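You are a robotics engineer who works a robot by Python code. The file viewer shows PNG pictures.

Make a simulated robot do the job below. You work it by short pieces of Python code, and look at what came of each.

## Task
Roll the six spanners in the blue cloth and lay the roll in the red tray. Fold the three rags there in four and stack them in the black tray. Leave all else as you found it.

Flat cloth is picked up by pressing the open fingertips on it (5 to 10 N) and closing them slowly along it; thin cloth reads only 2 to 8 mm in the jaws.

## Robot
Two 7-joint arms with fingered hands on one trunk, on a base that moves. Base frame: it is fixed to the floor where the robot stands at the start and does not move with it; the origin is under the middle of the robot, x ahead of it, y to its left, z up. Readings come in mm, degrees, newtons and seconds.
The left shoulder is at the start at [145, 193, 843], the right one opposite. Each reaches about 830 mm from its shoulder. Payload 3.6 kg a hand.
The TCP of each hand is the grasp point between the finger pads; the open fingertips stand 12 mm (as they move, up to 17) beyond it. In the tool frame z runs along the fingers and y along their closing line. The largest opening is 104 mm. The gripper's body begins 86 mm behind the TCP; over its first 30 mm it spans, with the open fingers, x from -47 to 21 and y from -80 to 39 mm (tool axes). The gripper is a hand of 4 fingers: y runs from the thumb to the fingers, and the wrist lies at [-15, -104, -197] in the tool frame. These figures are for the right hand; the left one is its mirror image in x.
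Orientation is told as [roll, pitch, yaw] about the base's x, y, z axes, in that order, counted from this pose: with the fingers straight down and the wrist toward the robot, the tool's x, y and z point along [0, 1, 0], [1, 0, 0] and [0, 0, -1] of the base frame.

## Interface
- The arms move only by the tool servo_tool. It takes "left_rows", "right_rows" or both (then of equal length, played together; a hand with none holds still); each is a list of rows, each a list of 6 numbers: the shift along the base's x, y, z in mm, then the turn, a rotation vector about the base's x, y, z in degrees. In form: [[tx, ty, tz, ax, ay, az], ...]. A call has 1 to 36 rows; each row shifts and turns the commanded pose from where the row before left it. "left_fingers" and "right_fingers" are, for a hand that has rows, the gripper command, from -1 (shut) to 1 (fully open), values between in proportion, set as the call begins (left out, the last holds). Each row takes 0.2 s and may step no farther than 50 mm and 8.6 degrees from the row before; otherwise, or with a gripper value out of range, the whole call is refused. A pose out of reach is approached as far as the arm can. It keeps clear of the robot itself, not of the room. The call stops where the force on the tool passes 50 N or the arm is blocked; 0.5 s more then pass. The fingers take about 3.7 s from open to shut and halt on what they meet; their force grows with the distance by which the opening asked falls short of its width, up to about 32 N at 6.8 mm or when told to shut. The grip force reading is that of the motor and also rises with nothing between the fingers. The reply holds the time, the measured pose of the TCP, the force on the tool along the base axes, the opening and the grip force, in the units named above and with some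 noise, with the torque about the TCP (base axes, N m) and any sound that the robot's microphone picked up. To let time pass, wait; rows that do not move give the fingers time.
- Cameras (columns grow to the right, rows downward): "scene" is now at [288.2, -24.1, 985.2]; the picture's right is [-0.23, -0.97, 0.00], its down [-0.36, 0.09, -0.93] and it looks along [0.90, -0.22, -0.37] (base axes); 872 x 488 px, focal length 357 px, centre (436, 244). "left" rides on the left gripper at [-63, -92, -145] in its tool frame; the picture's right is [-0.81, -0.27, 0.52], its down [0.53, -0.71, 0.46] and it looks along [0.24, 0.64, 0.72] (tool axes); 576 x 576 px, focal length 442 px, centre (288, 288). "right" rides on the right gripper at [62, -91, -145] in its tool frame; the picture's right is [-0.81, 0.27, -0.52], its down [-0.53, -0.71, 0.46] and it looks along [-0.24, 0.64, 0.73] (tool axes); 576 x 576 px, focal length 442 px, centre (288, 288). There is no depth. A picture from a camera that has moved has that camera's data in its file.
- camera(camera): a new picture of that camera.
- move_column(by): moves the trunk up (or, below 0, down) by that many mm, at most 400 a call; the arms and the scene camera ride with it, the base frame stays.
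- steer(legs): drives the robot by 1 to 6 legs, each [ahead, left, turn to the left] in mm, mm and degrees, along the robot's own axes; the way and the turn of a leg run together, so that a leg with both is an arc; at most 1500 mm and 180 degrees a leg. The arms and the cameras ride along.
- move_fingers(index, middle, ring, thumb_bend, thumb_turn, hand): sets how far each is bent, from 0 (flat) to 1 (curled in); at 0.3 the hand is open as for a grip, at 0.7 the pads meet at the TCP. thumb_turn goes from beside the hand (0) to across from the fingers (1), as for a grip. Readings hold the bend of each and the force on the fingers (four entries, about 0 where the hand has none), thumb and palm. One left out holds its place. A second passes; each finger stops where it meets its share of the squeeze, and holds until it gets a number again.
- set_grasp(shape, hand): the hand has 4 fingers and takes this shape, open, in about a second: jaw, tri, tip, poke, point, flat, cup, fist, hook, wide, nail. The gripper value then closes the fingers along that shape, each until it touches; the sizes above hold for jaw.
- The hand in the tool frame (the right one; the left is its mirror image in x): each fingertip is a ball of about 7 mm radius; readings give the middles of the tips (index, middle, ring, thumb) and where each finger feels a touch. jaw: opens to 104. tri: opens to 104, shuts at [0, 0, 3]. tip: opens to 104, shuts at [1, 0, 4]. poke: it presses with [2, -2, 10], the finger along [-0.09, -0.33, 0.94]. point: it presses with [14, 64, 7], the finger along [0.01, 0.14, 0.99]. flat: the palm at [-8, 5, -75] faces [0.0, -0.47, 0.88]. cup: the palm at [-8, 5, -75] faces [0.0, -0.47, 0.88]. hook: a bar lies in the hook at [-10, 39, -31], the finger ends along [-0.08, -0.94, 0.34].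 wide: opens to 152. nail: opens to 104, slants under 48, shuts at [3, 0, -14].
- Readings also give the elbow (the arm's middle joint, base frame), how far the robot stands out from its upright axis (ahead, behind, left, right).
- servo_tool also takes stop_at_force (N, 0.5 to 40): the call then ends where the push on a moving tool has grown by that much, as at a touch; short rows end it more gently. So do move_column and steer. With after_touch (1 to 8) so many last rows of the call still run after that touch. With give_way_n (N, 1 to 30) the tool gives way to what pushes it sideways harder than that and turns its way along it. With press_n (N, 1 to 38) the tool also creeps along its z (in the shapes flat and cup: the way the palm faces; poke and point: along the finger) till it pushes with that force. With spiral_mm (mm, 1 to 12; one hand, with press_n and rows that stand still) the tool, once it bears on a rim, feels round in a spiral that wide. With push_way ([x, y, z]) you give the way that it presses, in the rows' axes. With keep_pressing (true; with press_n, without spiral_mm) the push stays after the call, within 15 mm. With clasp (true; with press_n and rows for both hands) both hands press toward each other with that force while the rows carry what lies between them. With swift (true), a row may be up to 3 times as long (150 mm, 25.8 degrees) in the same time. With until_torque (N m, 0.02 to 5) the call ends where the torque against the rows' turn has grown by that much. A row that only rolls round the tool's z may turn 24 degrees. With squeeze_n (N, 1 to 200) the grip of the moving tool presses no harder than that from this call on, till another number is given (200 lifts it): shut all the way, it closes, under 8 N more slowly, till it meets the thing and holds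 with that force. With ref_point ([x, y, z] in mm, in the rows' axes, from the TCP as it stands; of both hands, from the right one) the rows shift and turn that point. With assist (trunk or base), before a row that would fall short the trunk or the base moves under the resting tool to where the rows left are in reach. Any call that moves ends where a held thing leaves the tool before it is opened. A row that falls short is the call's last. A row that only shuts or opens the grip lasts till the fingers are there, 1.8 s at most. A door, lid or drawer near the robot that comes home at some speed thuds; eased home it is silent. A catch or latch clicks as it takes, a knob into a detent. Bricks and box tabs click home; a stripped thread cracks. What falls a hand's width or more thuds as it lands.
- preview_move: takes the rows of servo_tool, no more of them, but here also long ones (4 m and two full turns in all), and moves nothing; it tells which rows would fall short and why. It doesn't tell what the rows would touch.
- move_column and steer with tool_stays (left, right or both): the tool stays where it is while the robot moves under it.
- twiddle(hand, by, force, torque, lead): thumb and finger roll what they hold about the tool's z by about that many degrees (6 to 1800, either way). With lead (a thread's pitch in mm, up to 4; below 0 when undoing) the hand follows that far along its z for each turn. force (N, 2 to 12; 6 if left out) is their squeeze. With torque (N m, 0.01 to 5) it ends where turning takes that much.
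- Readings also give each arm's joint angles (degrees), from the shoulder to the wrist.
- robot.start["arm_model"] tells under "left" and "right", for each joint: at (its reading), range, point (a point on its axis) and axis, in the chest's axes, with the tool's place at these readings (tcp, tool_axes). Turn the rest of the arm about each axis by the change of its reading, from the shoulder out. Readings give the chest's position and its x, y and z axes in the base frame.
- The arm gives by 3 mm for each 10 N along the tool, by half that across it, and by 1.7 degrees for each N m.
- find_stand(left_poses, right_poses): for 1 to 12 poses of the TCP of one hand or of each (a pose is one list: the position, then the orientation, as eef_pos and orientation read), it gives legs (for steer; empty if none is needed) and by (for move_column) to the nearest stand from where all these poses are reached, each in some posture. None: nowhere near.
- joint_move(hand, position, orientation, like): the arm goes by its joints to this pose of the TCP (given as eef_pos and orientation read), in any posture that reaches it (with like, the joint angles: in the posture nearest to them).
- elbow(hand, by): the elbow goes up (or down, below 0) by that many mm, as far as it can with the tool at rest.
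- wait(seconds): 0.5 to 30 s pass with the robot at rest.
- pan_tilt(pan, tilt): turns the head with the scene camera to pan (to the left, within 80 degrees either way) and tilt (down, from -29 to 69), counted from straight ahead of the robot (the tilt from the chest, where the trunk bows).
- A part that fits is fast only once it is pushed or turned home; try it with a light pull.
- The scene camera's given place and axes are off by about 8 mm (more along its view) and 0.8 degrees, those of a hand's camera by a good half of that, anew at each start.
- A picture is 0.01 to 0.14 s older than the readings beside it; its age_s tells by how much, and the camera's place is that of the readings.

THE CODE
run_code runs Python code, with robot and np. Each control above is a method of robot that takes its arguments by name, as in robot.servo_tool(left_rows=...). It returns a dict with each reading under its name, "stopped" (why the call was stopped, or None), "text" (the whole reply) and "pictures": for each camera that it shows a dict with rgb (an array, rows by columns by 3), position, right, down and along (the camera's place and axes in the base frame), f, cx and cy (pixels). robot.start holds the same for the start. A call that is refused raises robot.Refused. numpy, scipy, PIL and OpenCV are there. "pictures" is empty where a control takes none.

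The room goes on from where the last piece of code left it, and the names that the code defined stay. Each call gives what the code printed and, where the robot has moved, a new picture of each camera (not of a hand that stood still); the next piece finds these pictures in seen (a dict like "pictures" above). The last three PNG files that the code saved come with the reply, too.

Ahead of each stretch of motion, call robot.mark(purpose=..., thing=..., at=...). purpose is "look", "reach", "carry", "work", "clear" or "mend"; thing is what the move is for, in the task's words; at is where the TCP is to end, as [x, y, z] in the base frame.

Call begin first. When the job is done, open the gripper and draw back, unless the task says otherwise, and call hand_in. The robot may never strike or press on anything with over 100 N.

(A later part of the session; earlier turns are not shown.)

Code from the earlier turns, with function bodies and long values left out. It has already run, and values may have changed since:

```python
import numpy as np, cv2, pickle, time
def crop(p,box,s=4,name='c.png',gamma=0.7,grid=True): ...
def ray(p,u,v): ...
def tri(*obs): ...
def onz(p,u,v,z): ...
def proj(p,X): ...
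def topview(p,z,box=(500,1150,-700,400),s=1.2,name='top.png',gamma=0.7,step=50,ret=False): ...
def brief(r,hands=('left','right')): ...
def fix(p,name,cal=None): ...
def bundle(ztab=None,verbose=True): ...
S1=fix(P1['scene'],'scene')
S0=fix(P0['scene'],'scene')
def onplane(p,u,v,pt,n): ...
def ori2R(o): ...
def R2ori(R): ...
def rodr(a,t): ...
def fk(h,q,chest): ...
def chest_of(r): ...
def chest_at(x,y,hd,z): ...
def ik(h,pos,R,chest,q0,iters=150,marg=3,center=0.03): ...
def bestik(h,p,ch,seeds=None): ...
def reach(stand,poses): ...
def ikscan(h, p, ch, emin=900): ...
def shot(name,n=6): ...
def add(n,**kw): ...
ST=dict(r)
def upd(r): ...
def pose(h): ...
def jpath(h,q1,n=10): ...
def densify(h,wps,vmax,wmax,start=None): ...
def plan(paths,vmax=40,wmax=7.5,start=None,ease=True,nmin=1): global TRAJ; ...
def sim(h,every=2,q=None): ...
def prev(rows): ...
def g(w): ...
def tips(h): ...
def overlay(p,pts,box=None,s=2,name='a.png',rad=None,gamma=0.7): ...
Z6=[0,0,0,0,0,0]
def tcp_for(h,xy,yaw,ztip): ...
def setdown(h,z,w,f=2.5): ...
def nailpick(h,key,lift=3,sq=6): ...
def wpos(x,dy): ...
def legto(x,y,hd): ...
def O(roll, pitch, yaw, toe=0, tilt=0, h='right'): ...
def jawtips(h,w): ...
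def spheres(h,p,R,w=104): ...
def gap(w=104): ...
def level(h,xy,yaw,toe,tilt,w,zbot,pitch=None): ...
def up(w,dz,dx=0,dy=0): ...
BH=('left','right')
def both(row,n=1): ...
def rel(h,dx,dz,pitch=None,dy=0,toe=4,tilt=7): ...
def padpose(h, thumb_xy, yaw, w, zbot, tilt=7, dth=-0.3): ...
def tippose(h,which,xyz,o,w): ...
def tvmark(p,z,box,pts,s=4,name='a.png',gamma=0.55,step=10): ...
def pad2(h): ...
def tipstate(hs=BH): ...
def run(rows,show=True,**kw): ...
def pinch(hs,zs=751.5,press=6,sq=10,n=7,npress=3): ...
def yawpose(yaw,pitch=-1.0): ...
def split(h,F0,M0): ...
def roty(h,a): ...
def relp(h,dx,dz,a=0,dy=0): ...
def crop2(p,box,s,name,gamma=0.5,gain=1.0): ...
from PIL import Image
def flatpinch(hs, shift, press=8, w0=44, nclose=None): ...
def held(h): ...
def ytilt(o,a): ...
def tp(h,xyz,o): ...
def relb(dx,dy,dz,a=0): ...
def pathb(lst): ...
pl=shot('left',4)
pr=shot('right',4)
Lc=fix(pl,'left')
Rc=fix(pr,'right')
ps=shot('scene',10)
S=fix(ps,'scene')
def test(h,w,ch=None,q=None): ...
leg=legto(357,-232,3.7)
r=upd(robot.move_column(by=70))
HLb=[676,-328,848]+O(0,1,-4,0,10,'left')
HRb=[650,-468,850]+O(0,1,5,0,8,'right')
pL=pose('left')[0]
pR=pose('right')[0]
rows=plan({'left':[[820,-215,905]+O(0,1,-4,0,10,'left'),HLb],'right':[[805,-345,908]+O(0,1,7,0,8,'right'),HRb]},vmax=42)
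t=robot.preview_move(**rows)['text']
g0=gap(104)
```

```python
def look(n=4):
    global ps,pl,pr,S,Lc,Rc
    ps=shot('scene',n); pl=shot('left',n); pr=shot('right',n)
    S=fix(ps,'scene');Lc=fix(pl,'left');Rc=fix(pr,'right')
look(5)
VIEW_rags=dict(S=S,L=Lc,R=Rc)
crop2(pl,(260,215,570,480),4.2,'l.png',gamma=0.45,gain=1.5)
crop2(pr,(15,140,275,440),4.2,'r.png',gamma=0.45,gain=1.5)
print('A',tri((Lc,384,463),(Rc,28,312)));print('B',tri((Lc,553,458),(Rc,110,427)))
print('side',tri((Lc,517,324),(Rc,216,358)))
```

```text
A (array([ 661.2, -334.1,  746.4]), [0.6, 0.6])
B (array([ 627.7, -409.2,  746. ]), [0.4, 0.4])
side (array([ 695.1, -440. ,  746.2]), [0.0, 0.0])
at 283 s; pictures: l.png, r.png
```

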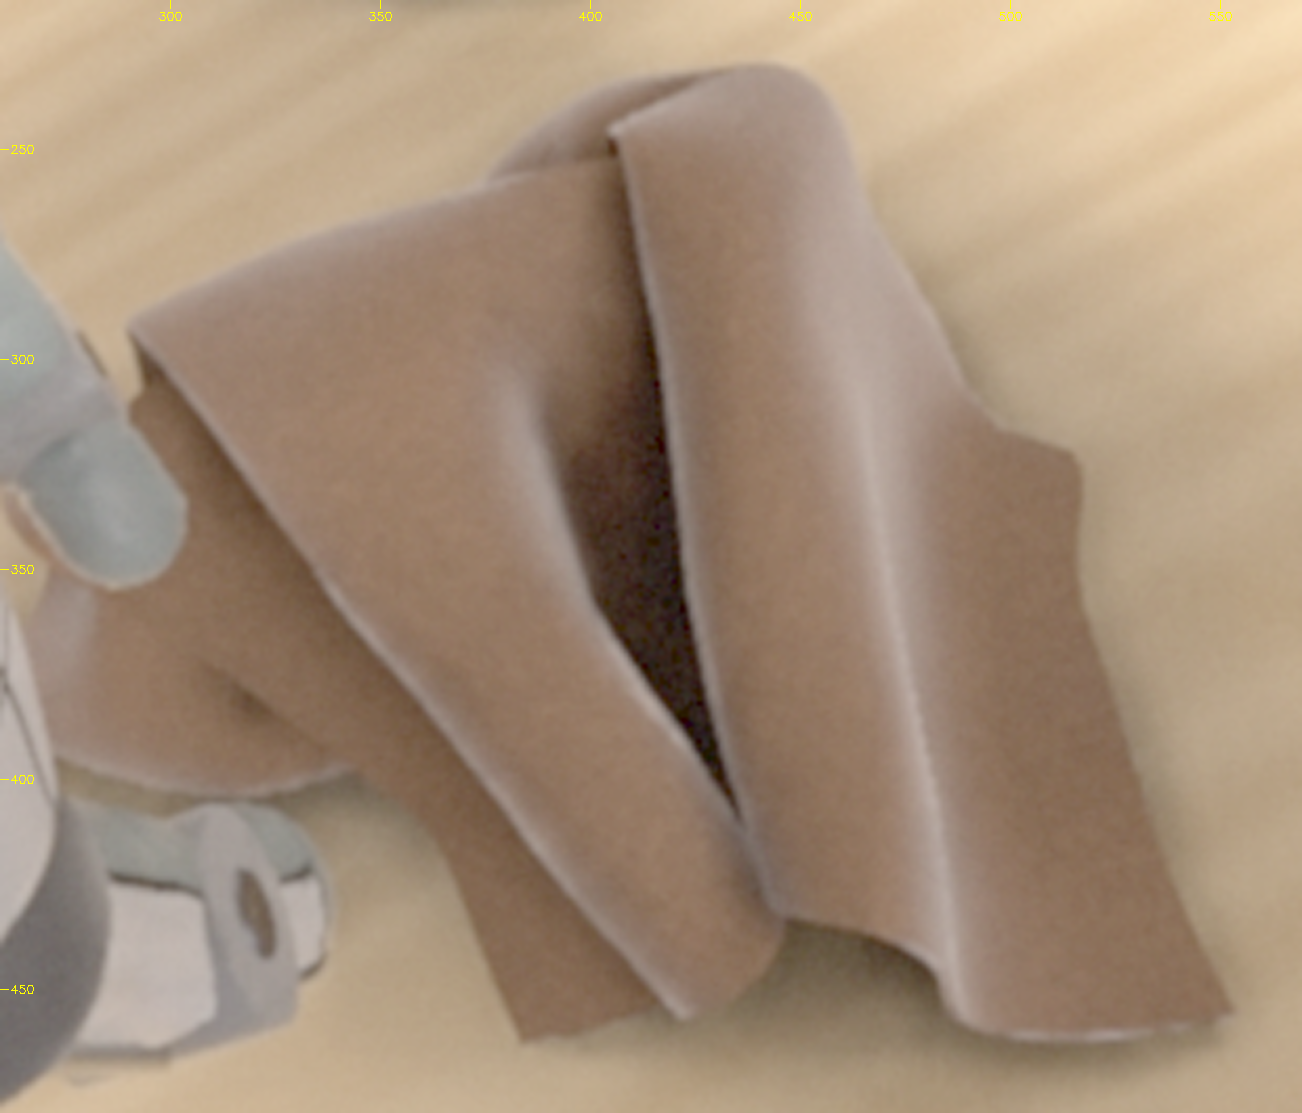

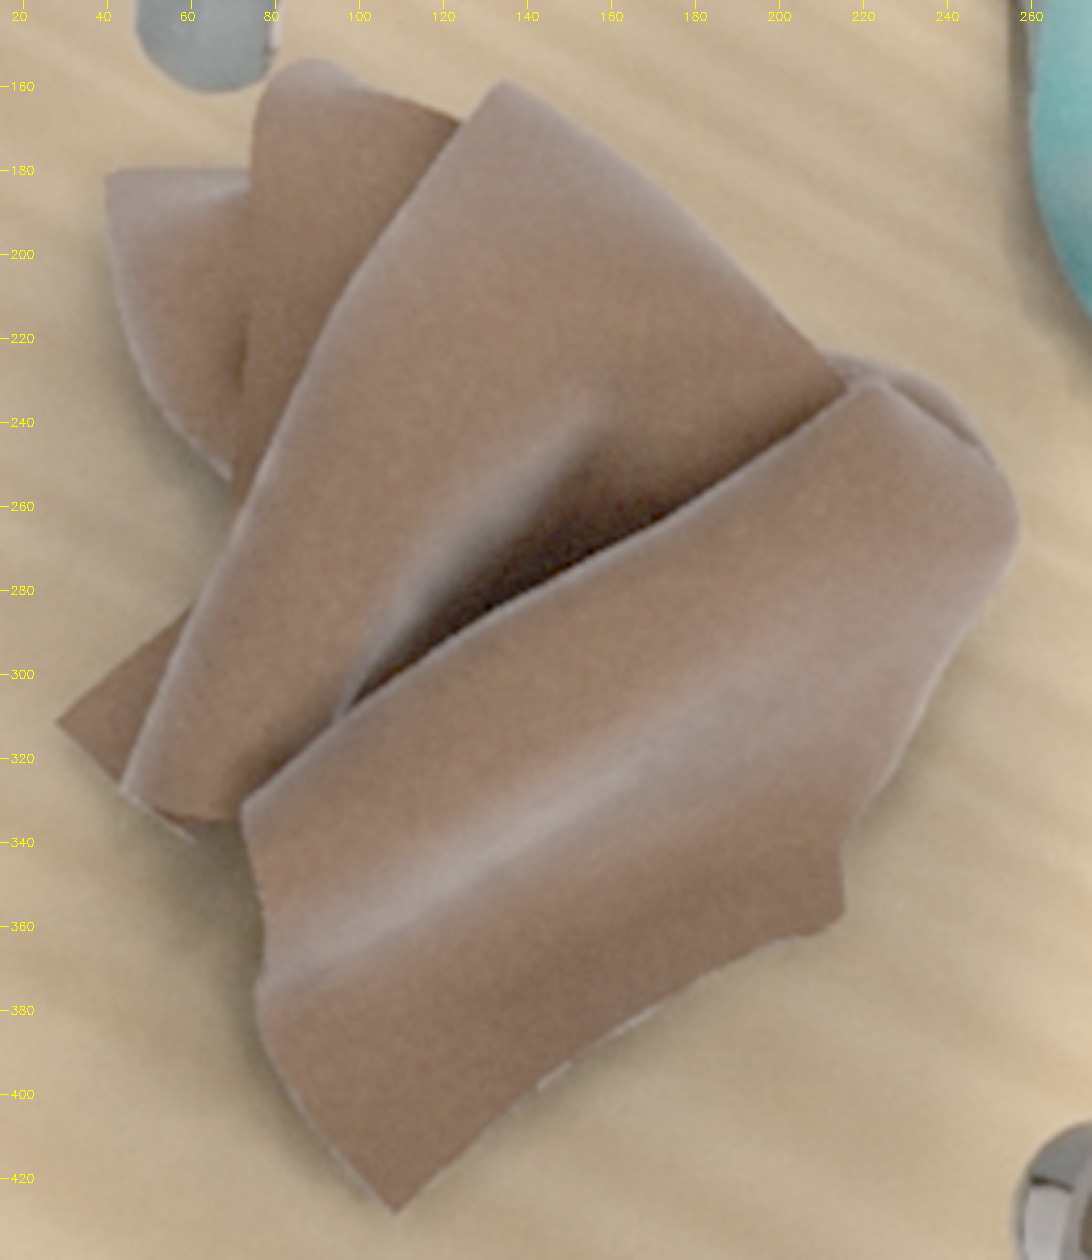

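```python
print(onz(Lc,384,463,751).round(1),onz(Rc,28,312,751).round(1),onz(Lc,553,458,751).round(1),onz(Rc,110,427,751).round(1))
oA=O(0,1,-1,0,10,'left')
wA=tippose('left','thumb',[663.5,-342,764],oA,25)
robot.mark(purpose='reach',thing='a corner of the brown rag',at=[float(v) for v in wA[:3]])
run(plan({'left':[up(wA,35,-4,6),wA]},vmax=24),left_fingers=g(25),show=False)
flatpinch(['left'],8,w0=25,nclose=4)
robot.mark(purpose='work',thing='the brown rag (spread it)',at=[672,-195,785])
p=pose('left')[0]
run(plan({'left':[[p[0]-4,p[1]+14,p[2]+16]+oA,[676,-270,786]+O(0,1,-4,0,10,'left')]},vmax=24),show=False);tipstate(['left'])
if held('left'):
    run(plan({'left':[[662,-190,782]+O(0,1,-10,0,10,'left')]},vmax=24),show=False);tipstate(['left'])
```

```text
[ 660.5 -334.7  751. ] [ 658.8 -335.8  751. ] [ 626.6 -408.   751. ] [ 626.8 -409.8  751. ]
   left w 23.3 gf 0.2 d 38.7 [-0.4 17.7  4. ] [ -0.8 -21.    3.8] z [759.4 760.4] F [-0.5, 2.3, 6.9]
STOPPED stopped in row 4 (left hand): the held thing left the tool; the commanded pose is now the measured one
   left w 9.9 gf 0.0 d 23.3 [-0.8 11.3  3.4] [  0.2 -12.    2.8] z [758.9 759.8] F [0.8, 0.2, 5.4]
   left w 0.0 gf 12.1 d 7.9 [-1.8  2.9  4.7] [ 0.4 -4.7  4.2] z [758.8 759.1] F [-0.6, -0.7, 4.1]
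   left w 0.0 gf 3.5 d 11.8 [-1.7  5.   4.3] [ 0.9 -6.4  2.8] z [781.1 782.3] F [0.1, 0.1, -0.1]
at 293 s; pictures: scene, left
```

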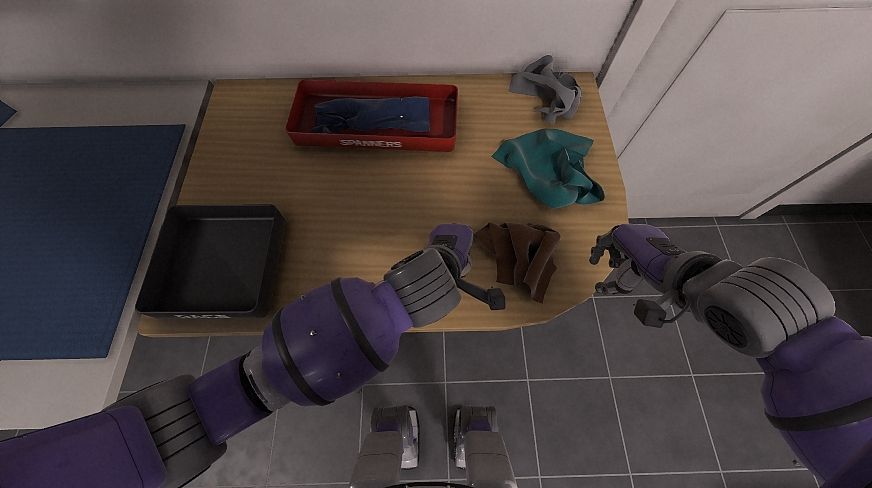

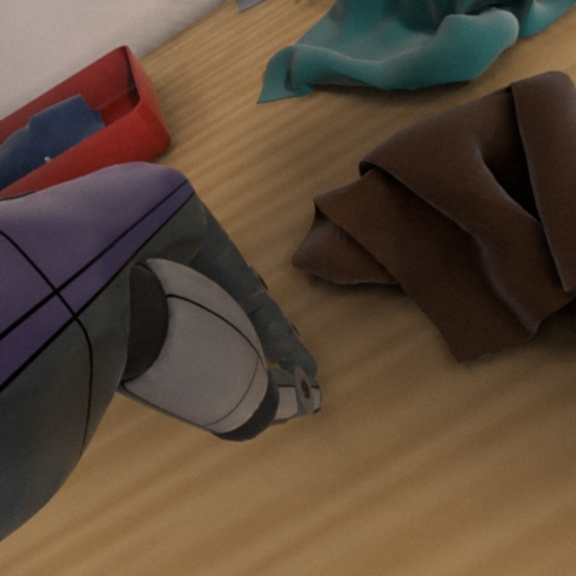

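```python
look(4)
crop2(pl,(280,60,576,380),4,'l.png',gamma=0.45,gain=1.5)
crop2(pr,(0,130,275,440),4,'r.png',gamma=0.45,gain=1.5)
print(tri((Lc,459,363),(S,497,281)),onz(Lc,459,363,751))
topview(Lc,755,(620,780,-430,-270),s=6,name='a.png',step=10,gamma=0.4)
print(ST['left_moment'],ST['left_wrist_force'])
```

```text
(array([ 668.4, -332.6,  736.8]), [0.5, 0.5]) [ 663.  -329.6  751. ]
[0.01, 0.01, -0.01] [0.1, 0.1, -0.1]
at 293 s; pictures: l.png, r.png, a.png
```

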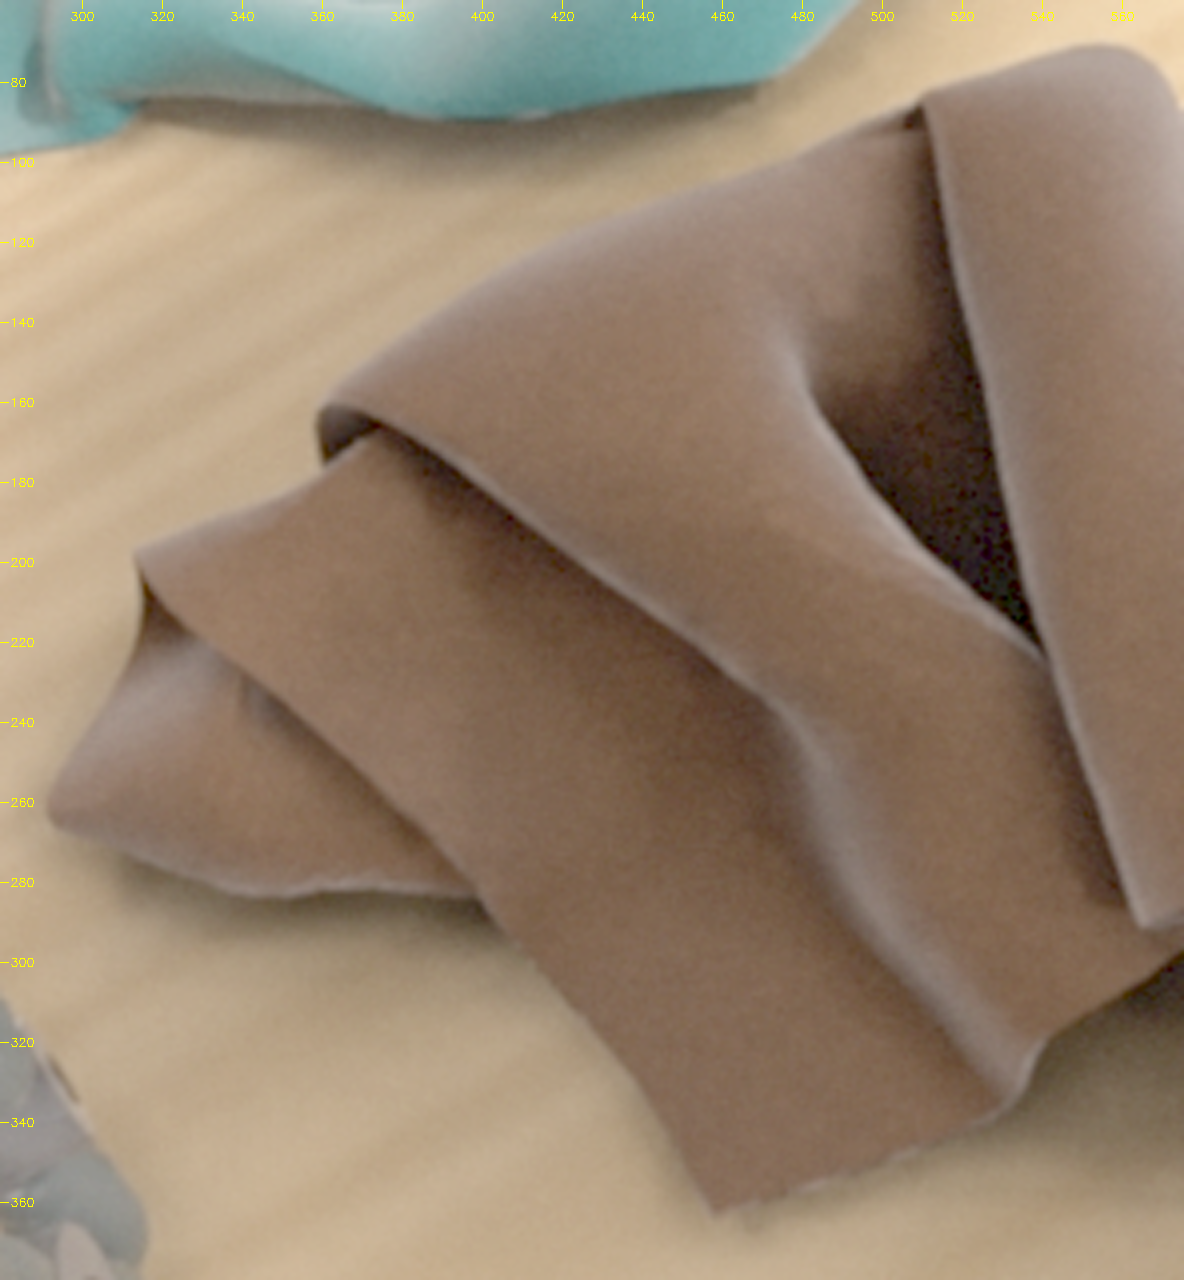

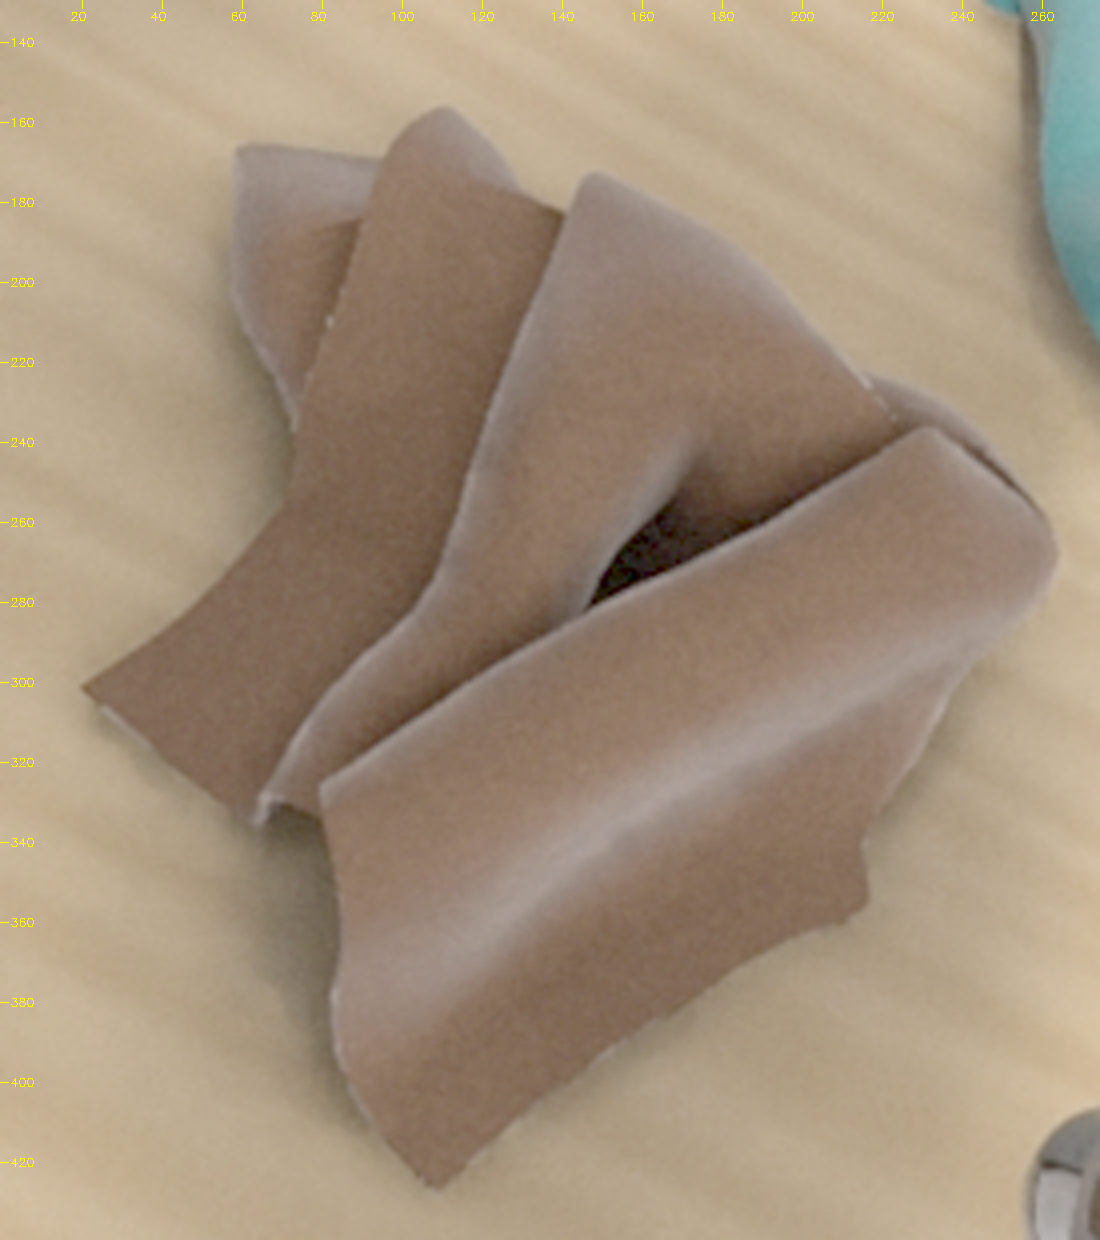

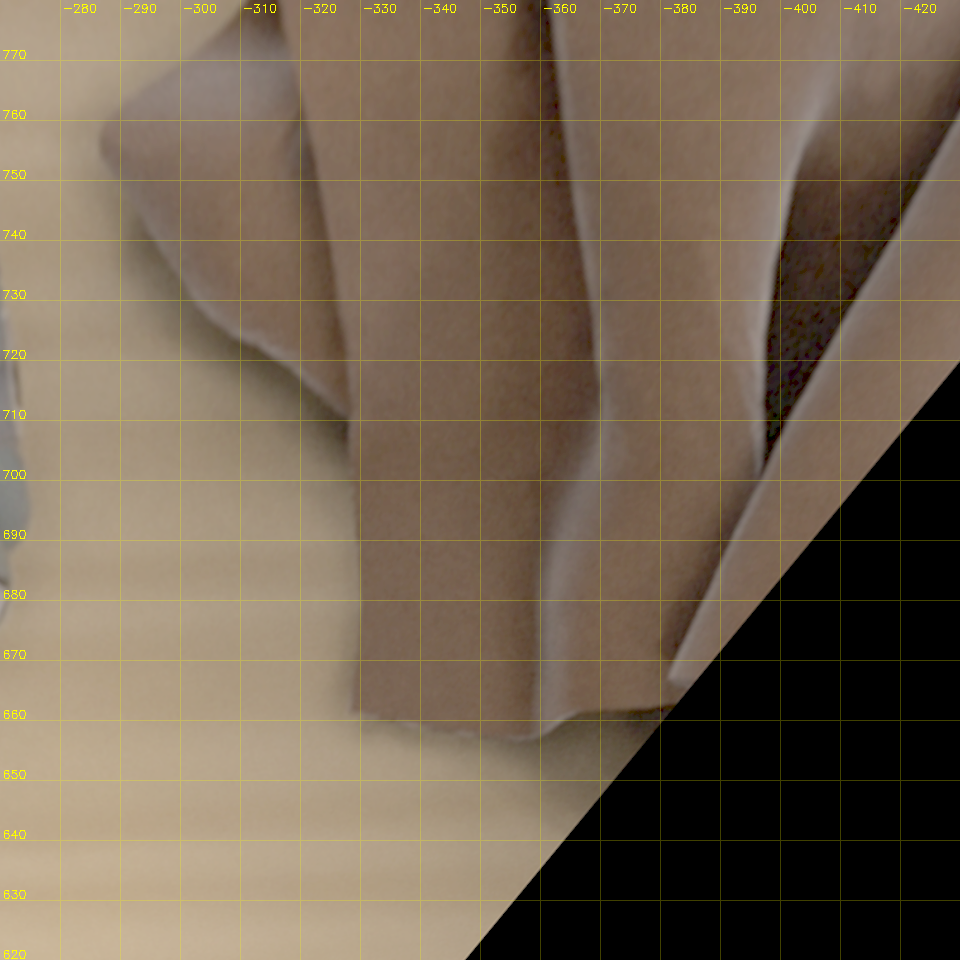

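```python
oA=O(0,0,-12,0,8,'left')
wA=tippose('left','mid',[676,-340,764],oA,0)
robot.mark(purpose='mend',thing='a corner of the brown rag (slide it out flat)',at=[655,-190,763])
run(plan({'left':[[676,-325,786]+oA,wA]},vmax=24),show=False)
d=np.array([-18,150,0.]);w=np.array([0,0,0.3,0.7]+[1]*9+[0.5]);w/=w.sum()
r=run({'left_rows':[list(d*k)+[0,0,0] for k in w]},press_n=4.5,push_way=[0,0,-1]);tipstate(['left'])
p=pose('left')[0]
HLb=[668,-205,805]+yawpose(-48,1);HRb=[650,-400,825]+yawpose(40,1)
rows=plan({'left':[[p[0],p[1],p[2]+22]+oA,HLb],'right':[[650,-445,842]+O(0,1,15,0,6,'right'),HRb]},vmax=30)
t=robot.preview_move(**rows)['text'];print(t[:100]);g0=gap(44)
if 'every row' in t and g0>10:
    robot.mark(purpose='reach',thing='two corners of the brown rag',at=[668,-205,805])
    run(rows,left_fingers=g(42),right_fingers=g(42))
```

```text
stopped: None clock 297.7
  left pos [659.0, -190.5, 762.8] ori [-8.0, 0.1, -12.4] F [0.0, -1.2, 3.8] w 0.0 gf 11.9 ff [0.0, 0.1, 0.0, 0.0, 0.0, 0.1] q [16.6, 30.2, -56.5, 108.3, -3.7, -53.7, 53.2]
   left w 0.0 gf 11.9 d 9.7 [-3.8  4.6  5.6] [ 2.5 -2.6  3.9] z [757.8 758.6] F [0.0, -1.2, 3.8]
every row is in reach
left fingertips at the last pose, as now bent (base frame): [[668.0, -210.0, 7
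min gap between hands 113 mm at row 7, end 113
stopped: None clock 299.8
  left pos [667.4, -203.4, 802.9] ori [0.0, 0.9, -47.6] F [-0.4, 0.1, 0.1] w 42.6 gf 0.0 ff [0.1, 0.0, 0.1, 0.0, 0.0, 0.0] q [36.5, 36.5, -70.6, 111.5, 21.6, -50.9, 21.7]
  right pos [650.5, -400.1, 824.7] ori [-0.2, 1.1, 39.7] F [-0.2, 0.0, -0.2] w 39.7 gf 0.1 ff [0.0, 0.0, 0.0, 0.0, 0.1, 0.0] q [-3.9, 52.0, -24.8, 124.2, 30.2, -46.0, 7.5]
at 300 s; pictures: scene, right, left
```

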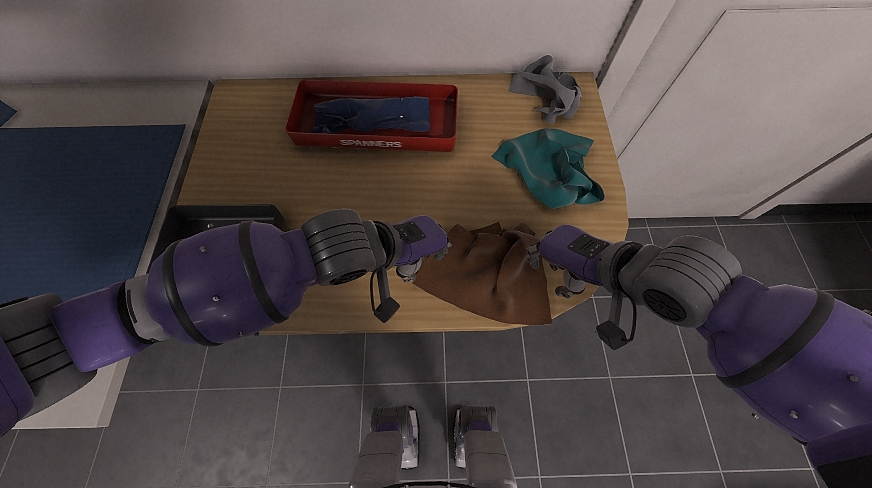

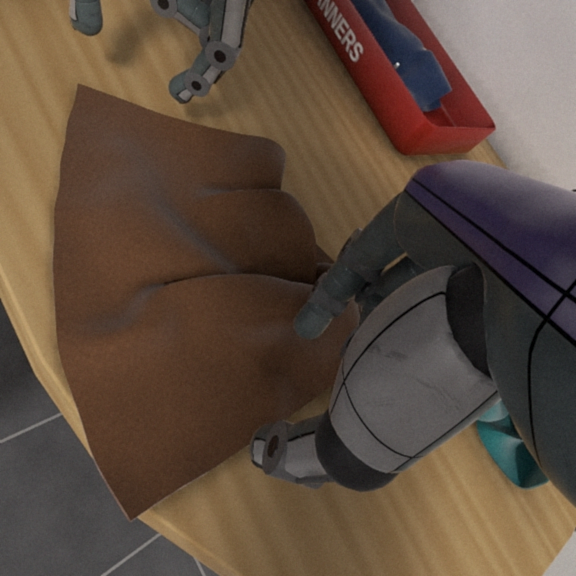

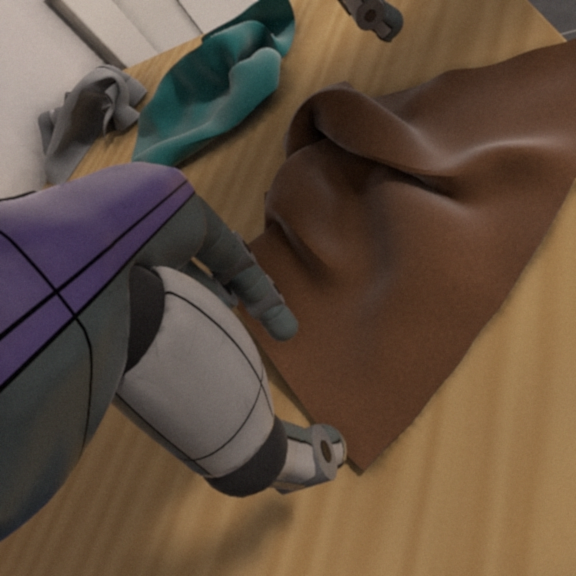

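```python
look(3)
print('A',onz(Lc,360,476,751.5).round(1),onz(Rc,79,83,751.5).round(1),tri((Lc,360,476),(Rc,79,83)))
print('B',onz(Rc,131,521,751.5).round(1),onz(S,552,323,751.5).round(1))
bx=(560,800,-450,-160)
a=topview(Rc,752,bx,s=3.4,name=None,step=10,gamma=0.5);b=topview(Lc,752,bx,s=3.4,name=None,step=10,gamma=0.5)
Image.fromarray(np.vstack([a,b])).save('a.png')
```

```text
A [ 652.8 -176.9  751.5] [ 652.2 -177.   751.5] (array([ 652.5, -176.9,  751.5]), [0.3, 0.3])
B [ 592.  -423.7  751.5] [ 593.1 -423.1  751.5]
at 300 s; pictures: a.png
```

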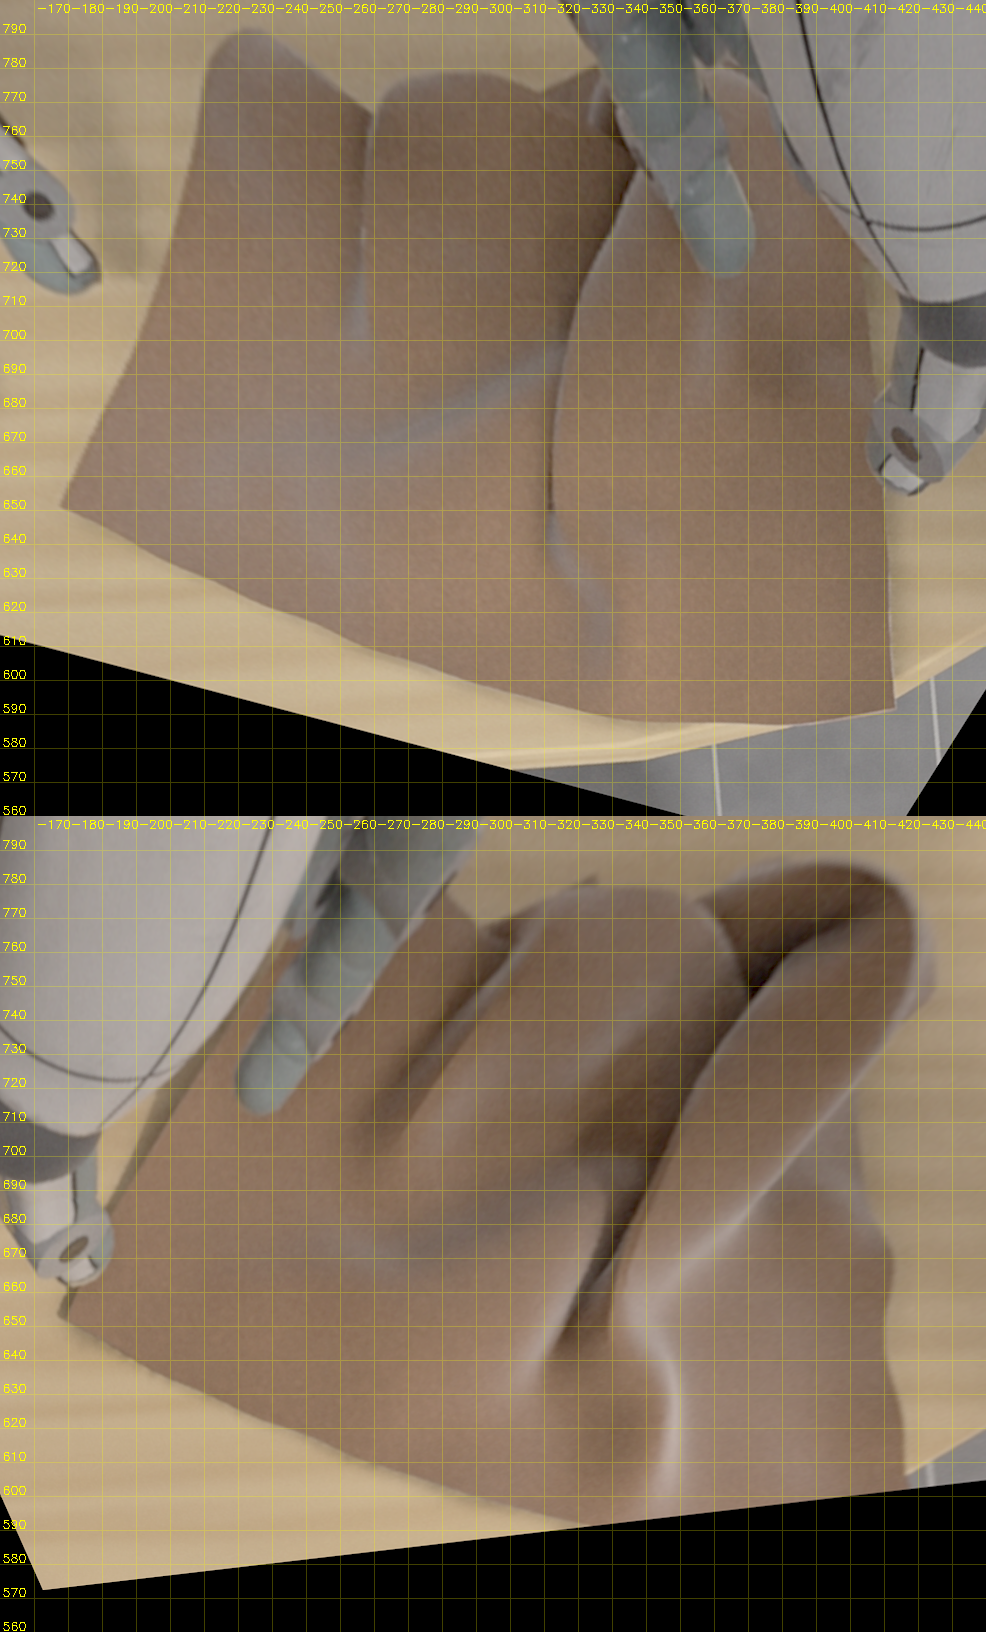

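```python
def loadc(h,F0,M0):
    F=np.array(ST[h+'_wrist_force'])-F0;M=np.array(ST[h+'_moment'])-M0;p,R=pose(h)
    yh=R[:,1].copy();yh[2]=0;yh/=np.linalg.norm(yh);ax=np.cross(yh,[0,0,1.])
    return float(M@ax/max(F[2],1)*1000),F[2],ax
def flatpinch(hs,shift,press=8,w0=42,bal=True,sq=12):
    Z={h:(np.array(ST[h+'_wrist_force']),np.array(ST[h+'_moment'])) for h in hs}
    run({h+'_rows':[Z6]*3 for h in hs},press_n=press,show=False)
    c={h:loadc(h,*Z[h]) for h in hs};print('   load',{h:(round(v[0]),round(v[1],1)) for h,v in c.items()});tipstate(hs)
    if bal and any(abs(v[0])>13 or v[1]<press-3 for v in c.values()):
        run({h+'_rows':[[0,0,0]+list(c[h][2]*np.clip(c[h][0]/24,-1.3,1.3)),Z6] for h in hs},press_n=press,show=False)
        c={h:loadc(h,*Z[h]) for h in hs};print('   load',{h:(round(v[0]),round(v[1],1)) for h,v in c.items()})
    n=int(np.ceil((w0-10)/28/0.2))+1
    rows={}
    for h in hs:
        y=pose(h)[1][:,1].copy();y[2]=0;y/=np.linalg.norm(y);s=shift[h] if isinstance(shift,dict) else shift
        rows[h+'_rows']=[list(y*s/n)+[0,0,0]]*n
    run(rows,press_n=press,squeeze_n=25,show=False,**{h+'_fingers':g(10) for h in hs});tipstate(hs)
    run({h+'_rows':[Z6]*2 for h in hs},press_n=max(3,press-3),squeeze_n=sq,show=False,**{h+'_fingers':-1 for h in hs});tipstate(hs)
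def cornerpose(h,c,yaw,inset,w=42,z=764,pitch=1.3,tilt=0):
    d=np.array([np.cos(np.radians(yaw)),np.sin(np.radians(yaw))]);t=np.array(c[:2])+d*inset
    return tippose(h,'thumb',[t[0],t[1],z],O(0,pitch,yaw,0,tilt,h),w)
wA=cornerpose('left',(652.5,-177),-68,13);wB=cornerpose('right',(592,-424),48,17)
rows=plan({'left':[up(wA,24),wA],'right':[up(wB,28),wB]},vmax=22)
t=robot.preview_move(**rows)['text'];print(t[:100]);g0=gap(44)
if 'every row' in t and g0>10:
    robot.mark(purpose='reach',thing='two corners of the brown rag',at=[float(v) for v in wA[:3]])
    run(rows,show=False)
    flatpinch(BH,12)
    robot.mark(purpose='work',thing='the brown rag (lift it to hang flat)',at=[float(wA[0]),float(wA[1]),800])
    run({'left_rows':[[0,0,8,0,0,0],[0,0,14,0,0,0],[0,0,12,0,0,0]],'right_rows':[[2,0,8,0,0,0],[5,0,14,0,0,0],[6,0,12,0,0,0]]},show=False);tipstate();print(held('left'),held('right'))
```

```text
every row is in reach
left fingertips at the last pose, as now bent (base frame): [[678.0, -242.0, 7
min gap between hands 87 mm at row 5, end 87
   load {'left': (32, np.float64(10.1)), 'right': (6, np.float64(12.4))}
   left w 41.6 gf 0.1 d 56.3 [ 1.  27.6  3.5] [  0.  -28.7   3. ] z [759.1 760.1] F [0.7, 1.7, 10.1]
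   right w 40.3 gf 0.0 d 56.9 [-0.5 26.5  3.8] [ -0.2 -30.4   3.5] z [758.  758.9] F [-0.2, -0.5, 12.4]
   load {'left': (-1, np.float64(7.2)), 'right': (29, np.float64(6.4))}
   left w 8.2 gf 3.7 d 15.0 [-2.2  6.9  2.1] [ 0.1 -7.9  2.1] z [759.4 759.4] F [-1.5, 0.5, 10.4]
   right w 8.8 gf 5.2 d 13.2 [4.  3.7 1.6] [-6.  -4.8  0.3] z [758.2 759.5] F [-1.9, 1.5, 8.9]
   left w 6.3 gf 12.4 d 15.1 [-1.2  7.1  3.2] [ 0.1 -7.9  2.1] z [758.6 759.7] F [-1.2, -0.2, 4.4]
   right w 5.9 gf 12.3 d 14.0 [2.3 5.2 1.3] [-6.  -6.   0.7] z [759.2 760. ] F [-0.4, 0.8, 3.5]
   left w 5.9 gf 11.9 d 13.2 [-3.   6.4  3.1] [-0.9 -6.6  2.1] z [790.8 791.8] F [-0.4, 0.3, -0.2]
   right w 5.0 gf 12.8 d 14.0 [2.3 5.2 1.3] [-6.  -6.   0.7] z [791.1 791.9] F [-0.1, 0.1, -0.2]
True True
at 308 s; pictures: scene, right, left
```

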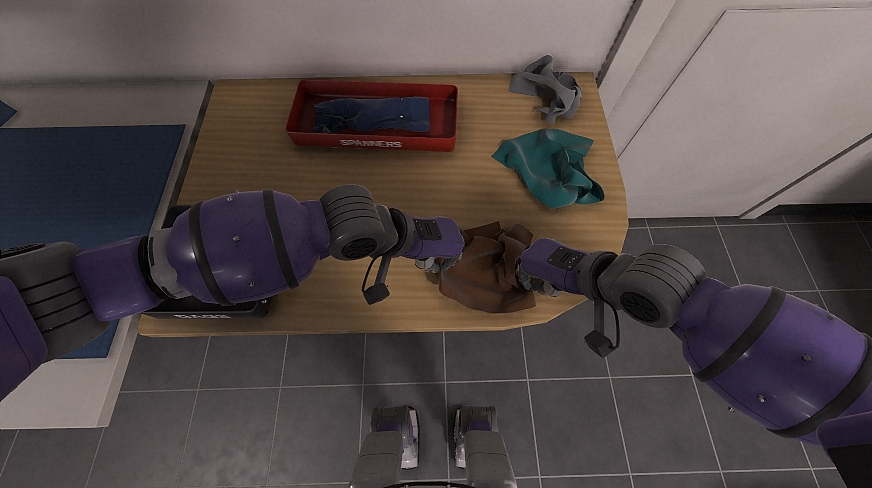

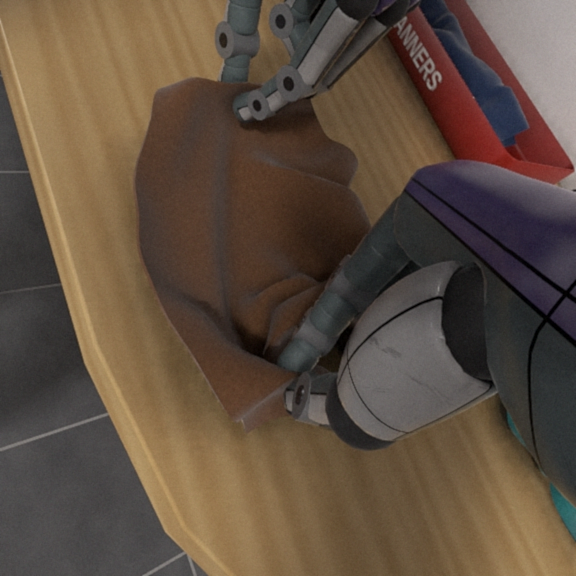

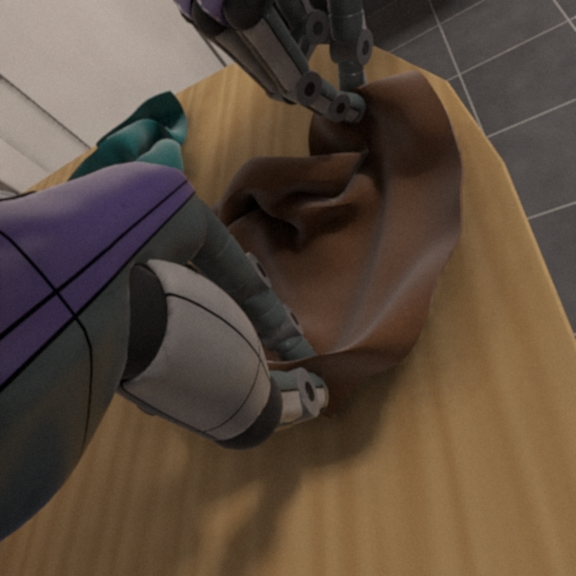

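```python
pL=pose('left')[0];pR=pose('right')[0];print(pL,pR,np.linalg.norm(pL-pR))
def pair(cx,cy,z,d,yawL,yawR,hd=3.6,pitch=0,tilt=0):
    v=np.array([-np.sin(np.radians(hd)),np.cos(np.radians(hd))])*d/2
    return {'left':[cx+v[0],cy+v[1],z]+O(0,pitch,hd,-yawL,tilt,'left'),'right':[cx-v[0],cy-v[1],z]+O(0,pitch,hd,yawR,tilt,'right')}
def pp(lst): return {h:[w[h] for w in lst] for h in BH}
rows=plan(pp([pair(690,-275,880,164,-56,56,-4),pair(745,-205,975,167,-54,54,1),pair(775,-165,1015,168,-52,52)]),vmax=32)
t=robot.preview_move(**rows)['text'];print(t[:100]);g0=gap(10);sim('left',4);sim('right',4)
if 'every row' in t and g0>10:
    robot.mark(purpose='work',thing='the brown rag (lift it to hang flat)',at=[770,-81,1015])
    run(rows);tipstate()
```

```text
[ 672.1 -226.9  793.9] [ 642.6 -381.2  792.5] 157.10092297628296
every row is in reach
left fingertips at the last pose, as now bent (base frame): [[772.0, -89.0, 10
min gap between hands 64 mm at row 0, end 79
4 tcp [ 700. -186.  892.] e0 [ 52.  43. -71. 118.  46. -54.   7.] wr [ 660.  -89. 1090.] el [ 517.  163. 1105.]
8 tcp [ 750. -112.  985.] e0 [ 62.  53. -62. 121.  63. -59.   6.] wr [ 697.  -21. 1183.] el [ 517.  205. 1164.]
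10 tcp [ 770.  -81. 1015.] e0 [ 65.  56. -59. 119.  69. -61.   4.] wr [ 712.    7. 1212.] el [ 513.  216. 1183.]
4 tcp [ 691. -351.  893.] e0 [ 17.  52. -33. 127.  45. -58.  -1.] wr [ 640. -443. 1090.] el [ 443. -656. 1086.]
8 tcp [ 754. -279.  985.] e0 [ 43.  38. -39. 123.  51. -77.   4.] wr [ 707. -374. 1183.] el [ 549. -593. 1080.]
10 tcp [ 780. -249. 1015.] e0 [ 52.  33. -43. 117.  53. -80.   6.] wr [ 734. -343. 1212.] el [ 589. -565. 1094.]
stopped: None clock 312.9
  left pos [769.0, -81.3, 1015.2] ori [-0.2, -0.1, -48.6] F [-0.2, -0.1, 0.1] w 6.1 gf 12.1 ff [0.0, 0.0, 0.0, 0.1, 0.0, 0.0] q [65.9, 56.6, -60.6, 118.4, 69.6, -59.8, 3.9]
  right pos [780.3, -248.4, 1015.3] ori [0.0, 0.0, 55.2] F [0.2, 0.3, -0.2] w 5.0 gf 12.0 ff [0.0, 0.0, 0.0, 0.0, 0.0, 0.1] q [49.7, 30.3, -39.2, 117.5, 50.7, -83.5, 4.0]
   left w 6.1 gf 12.1 d 13.2 [-3.   6.4  3.1] [-0.9 -6.6  2.1] z [1012.1 1013.1] F [-0.2, -0.1, 0.1]
   right w 5.0 gf 12.0 d 14.0 [2.3 5.2 1.3] [-6.  -6.   0.7] z [1014.  1014.6] F [0.2, 0.3, -0.2]
at 313 s; pictures: scene, right, left
```

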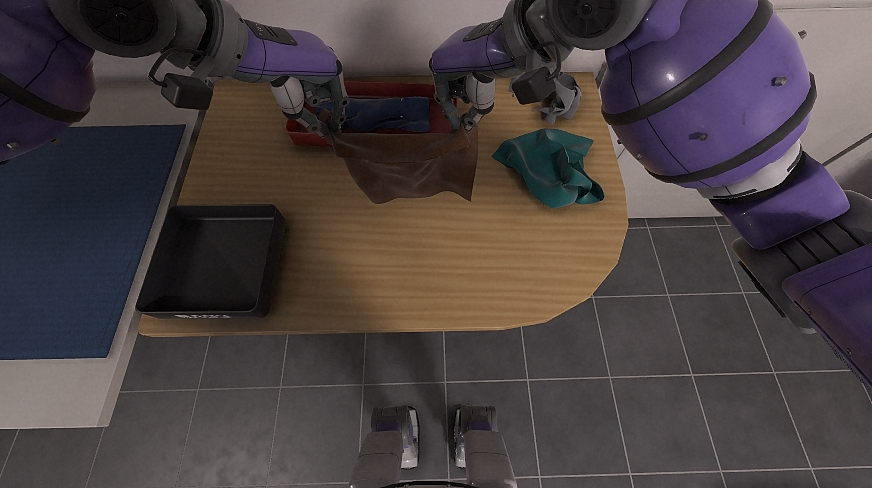

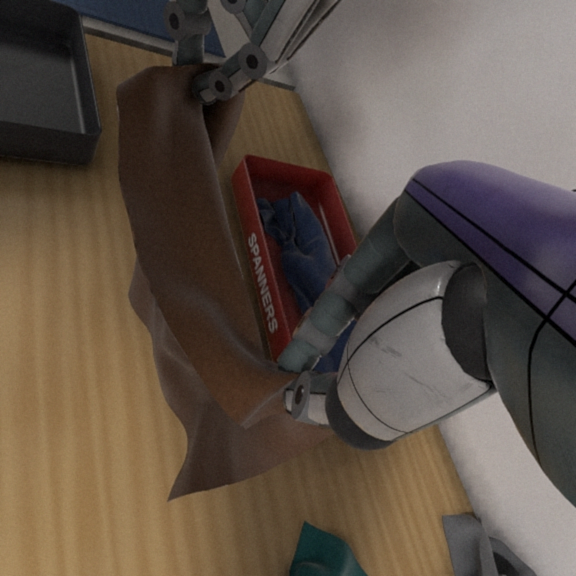

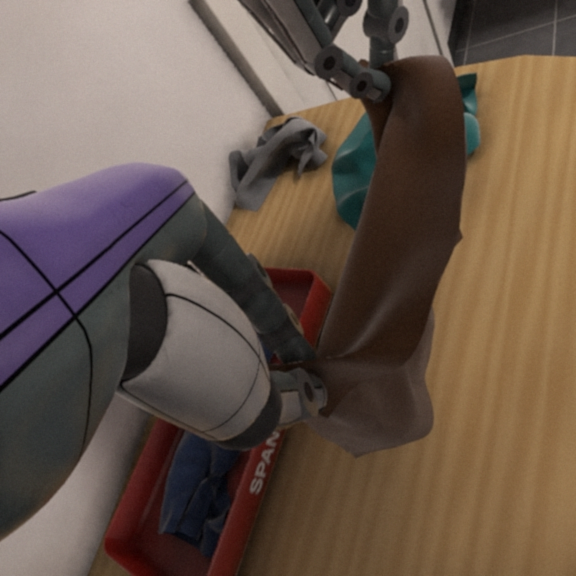

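```python
look(3)
crop2(pl,(280,30,500,480),2.8,'l.png',gamma=0.45,gain=1.5)
crop2(pr,(100,40,360,520),2.6,'r.png',gamma=0.45,gain=1.5)
crop2(ps,(300,90,500,220),7,'s.png',gamma=0.45,gain=1.5)
print('right low corner',tri((S,471,201),(Rc,168,501),(Lc,462,237)))
print('left low',tri((S,376,203),(Lc,428,435),(Rc,129,296)))
print('left low corner',tri((S,363,190),(Lc,355,457)))
```

```text
right low corner (array([ 790.1, -278.1,  810.6]), [0.4, 0.6, 0.2])
left low (array([ 785.7, -104.3,  793. ]), [1.9, 1.0, 2.2])
left low corner (array([850.3, -67.5, 752.5]), [9.6, 9.6])
at 316 s; pictures: l.png, r.png, s.png
```

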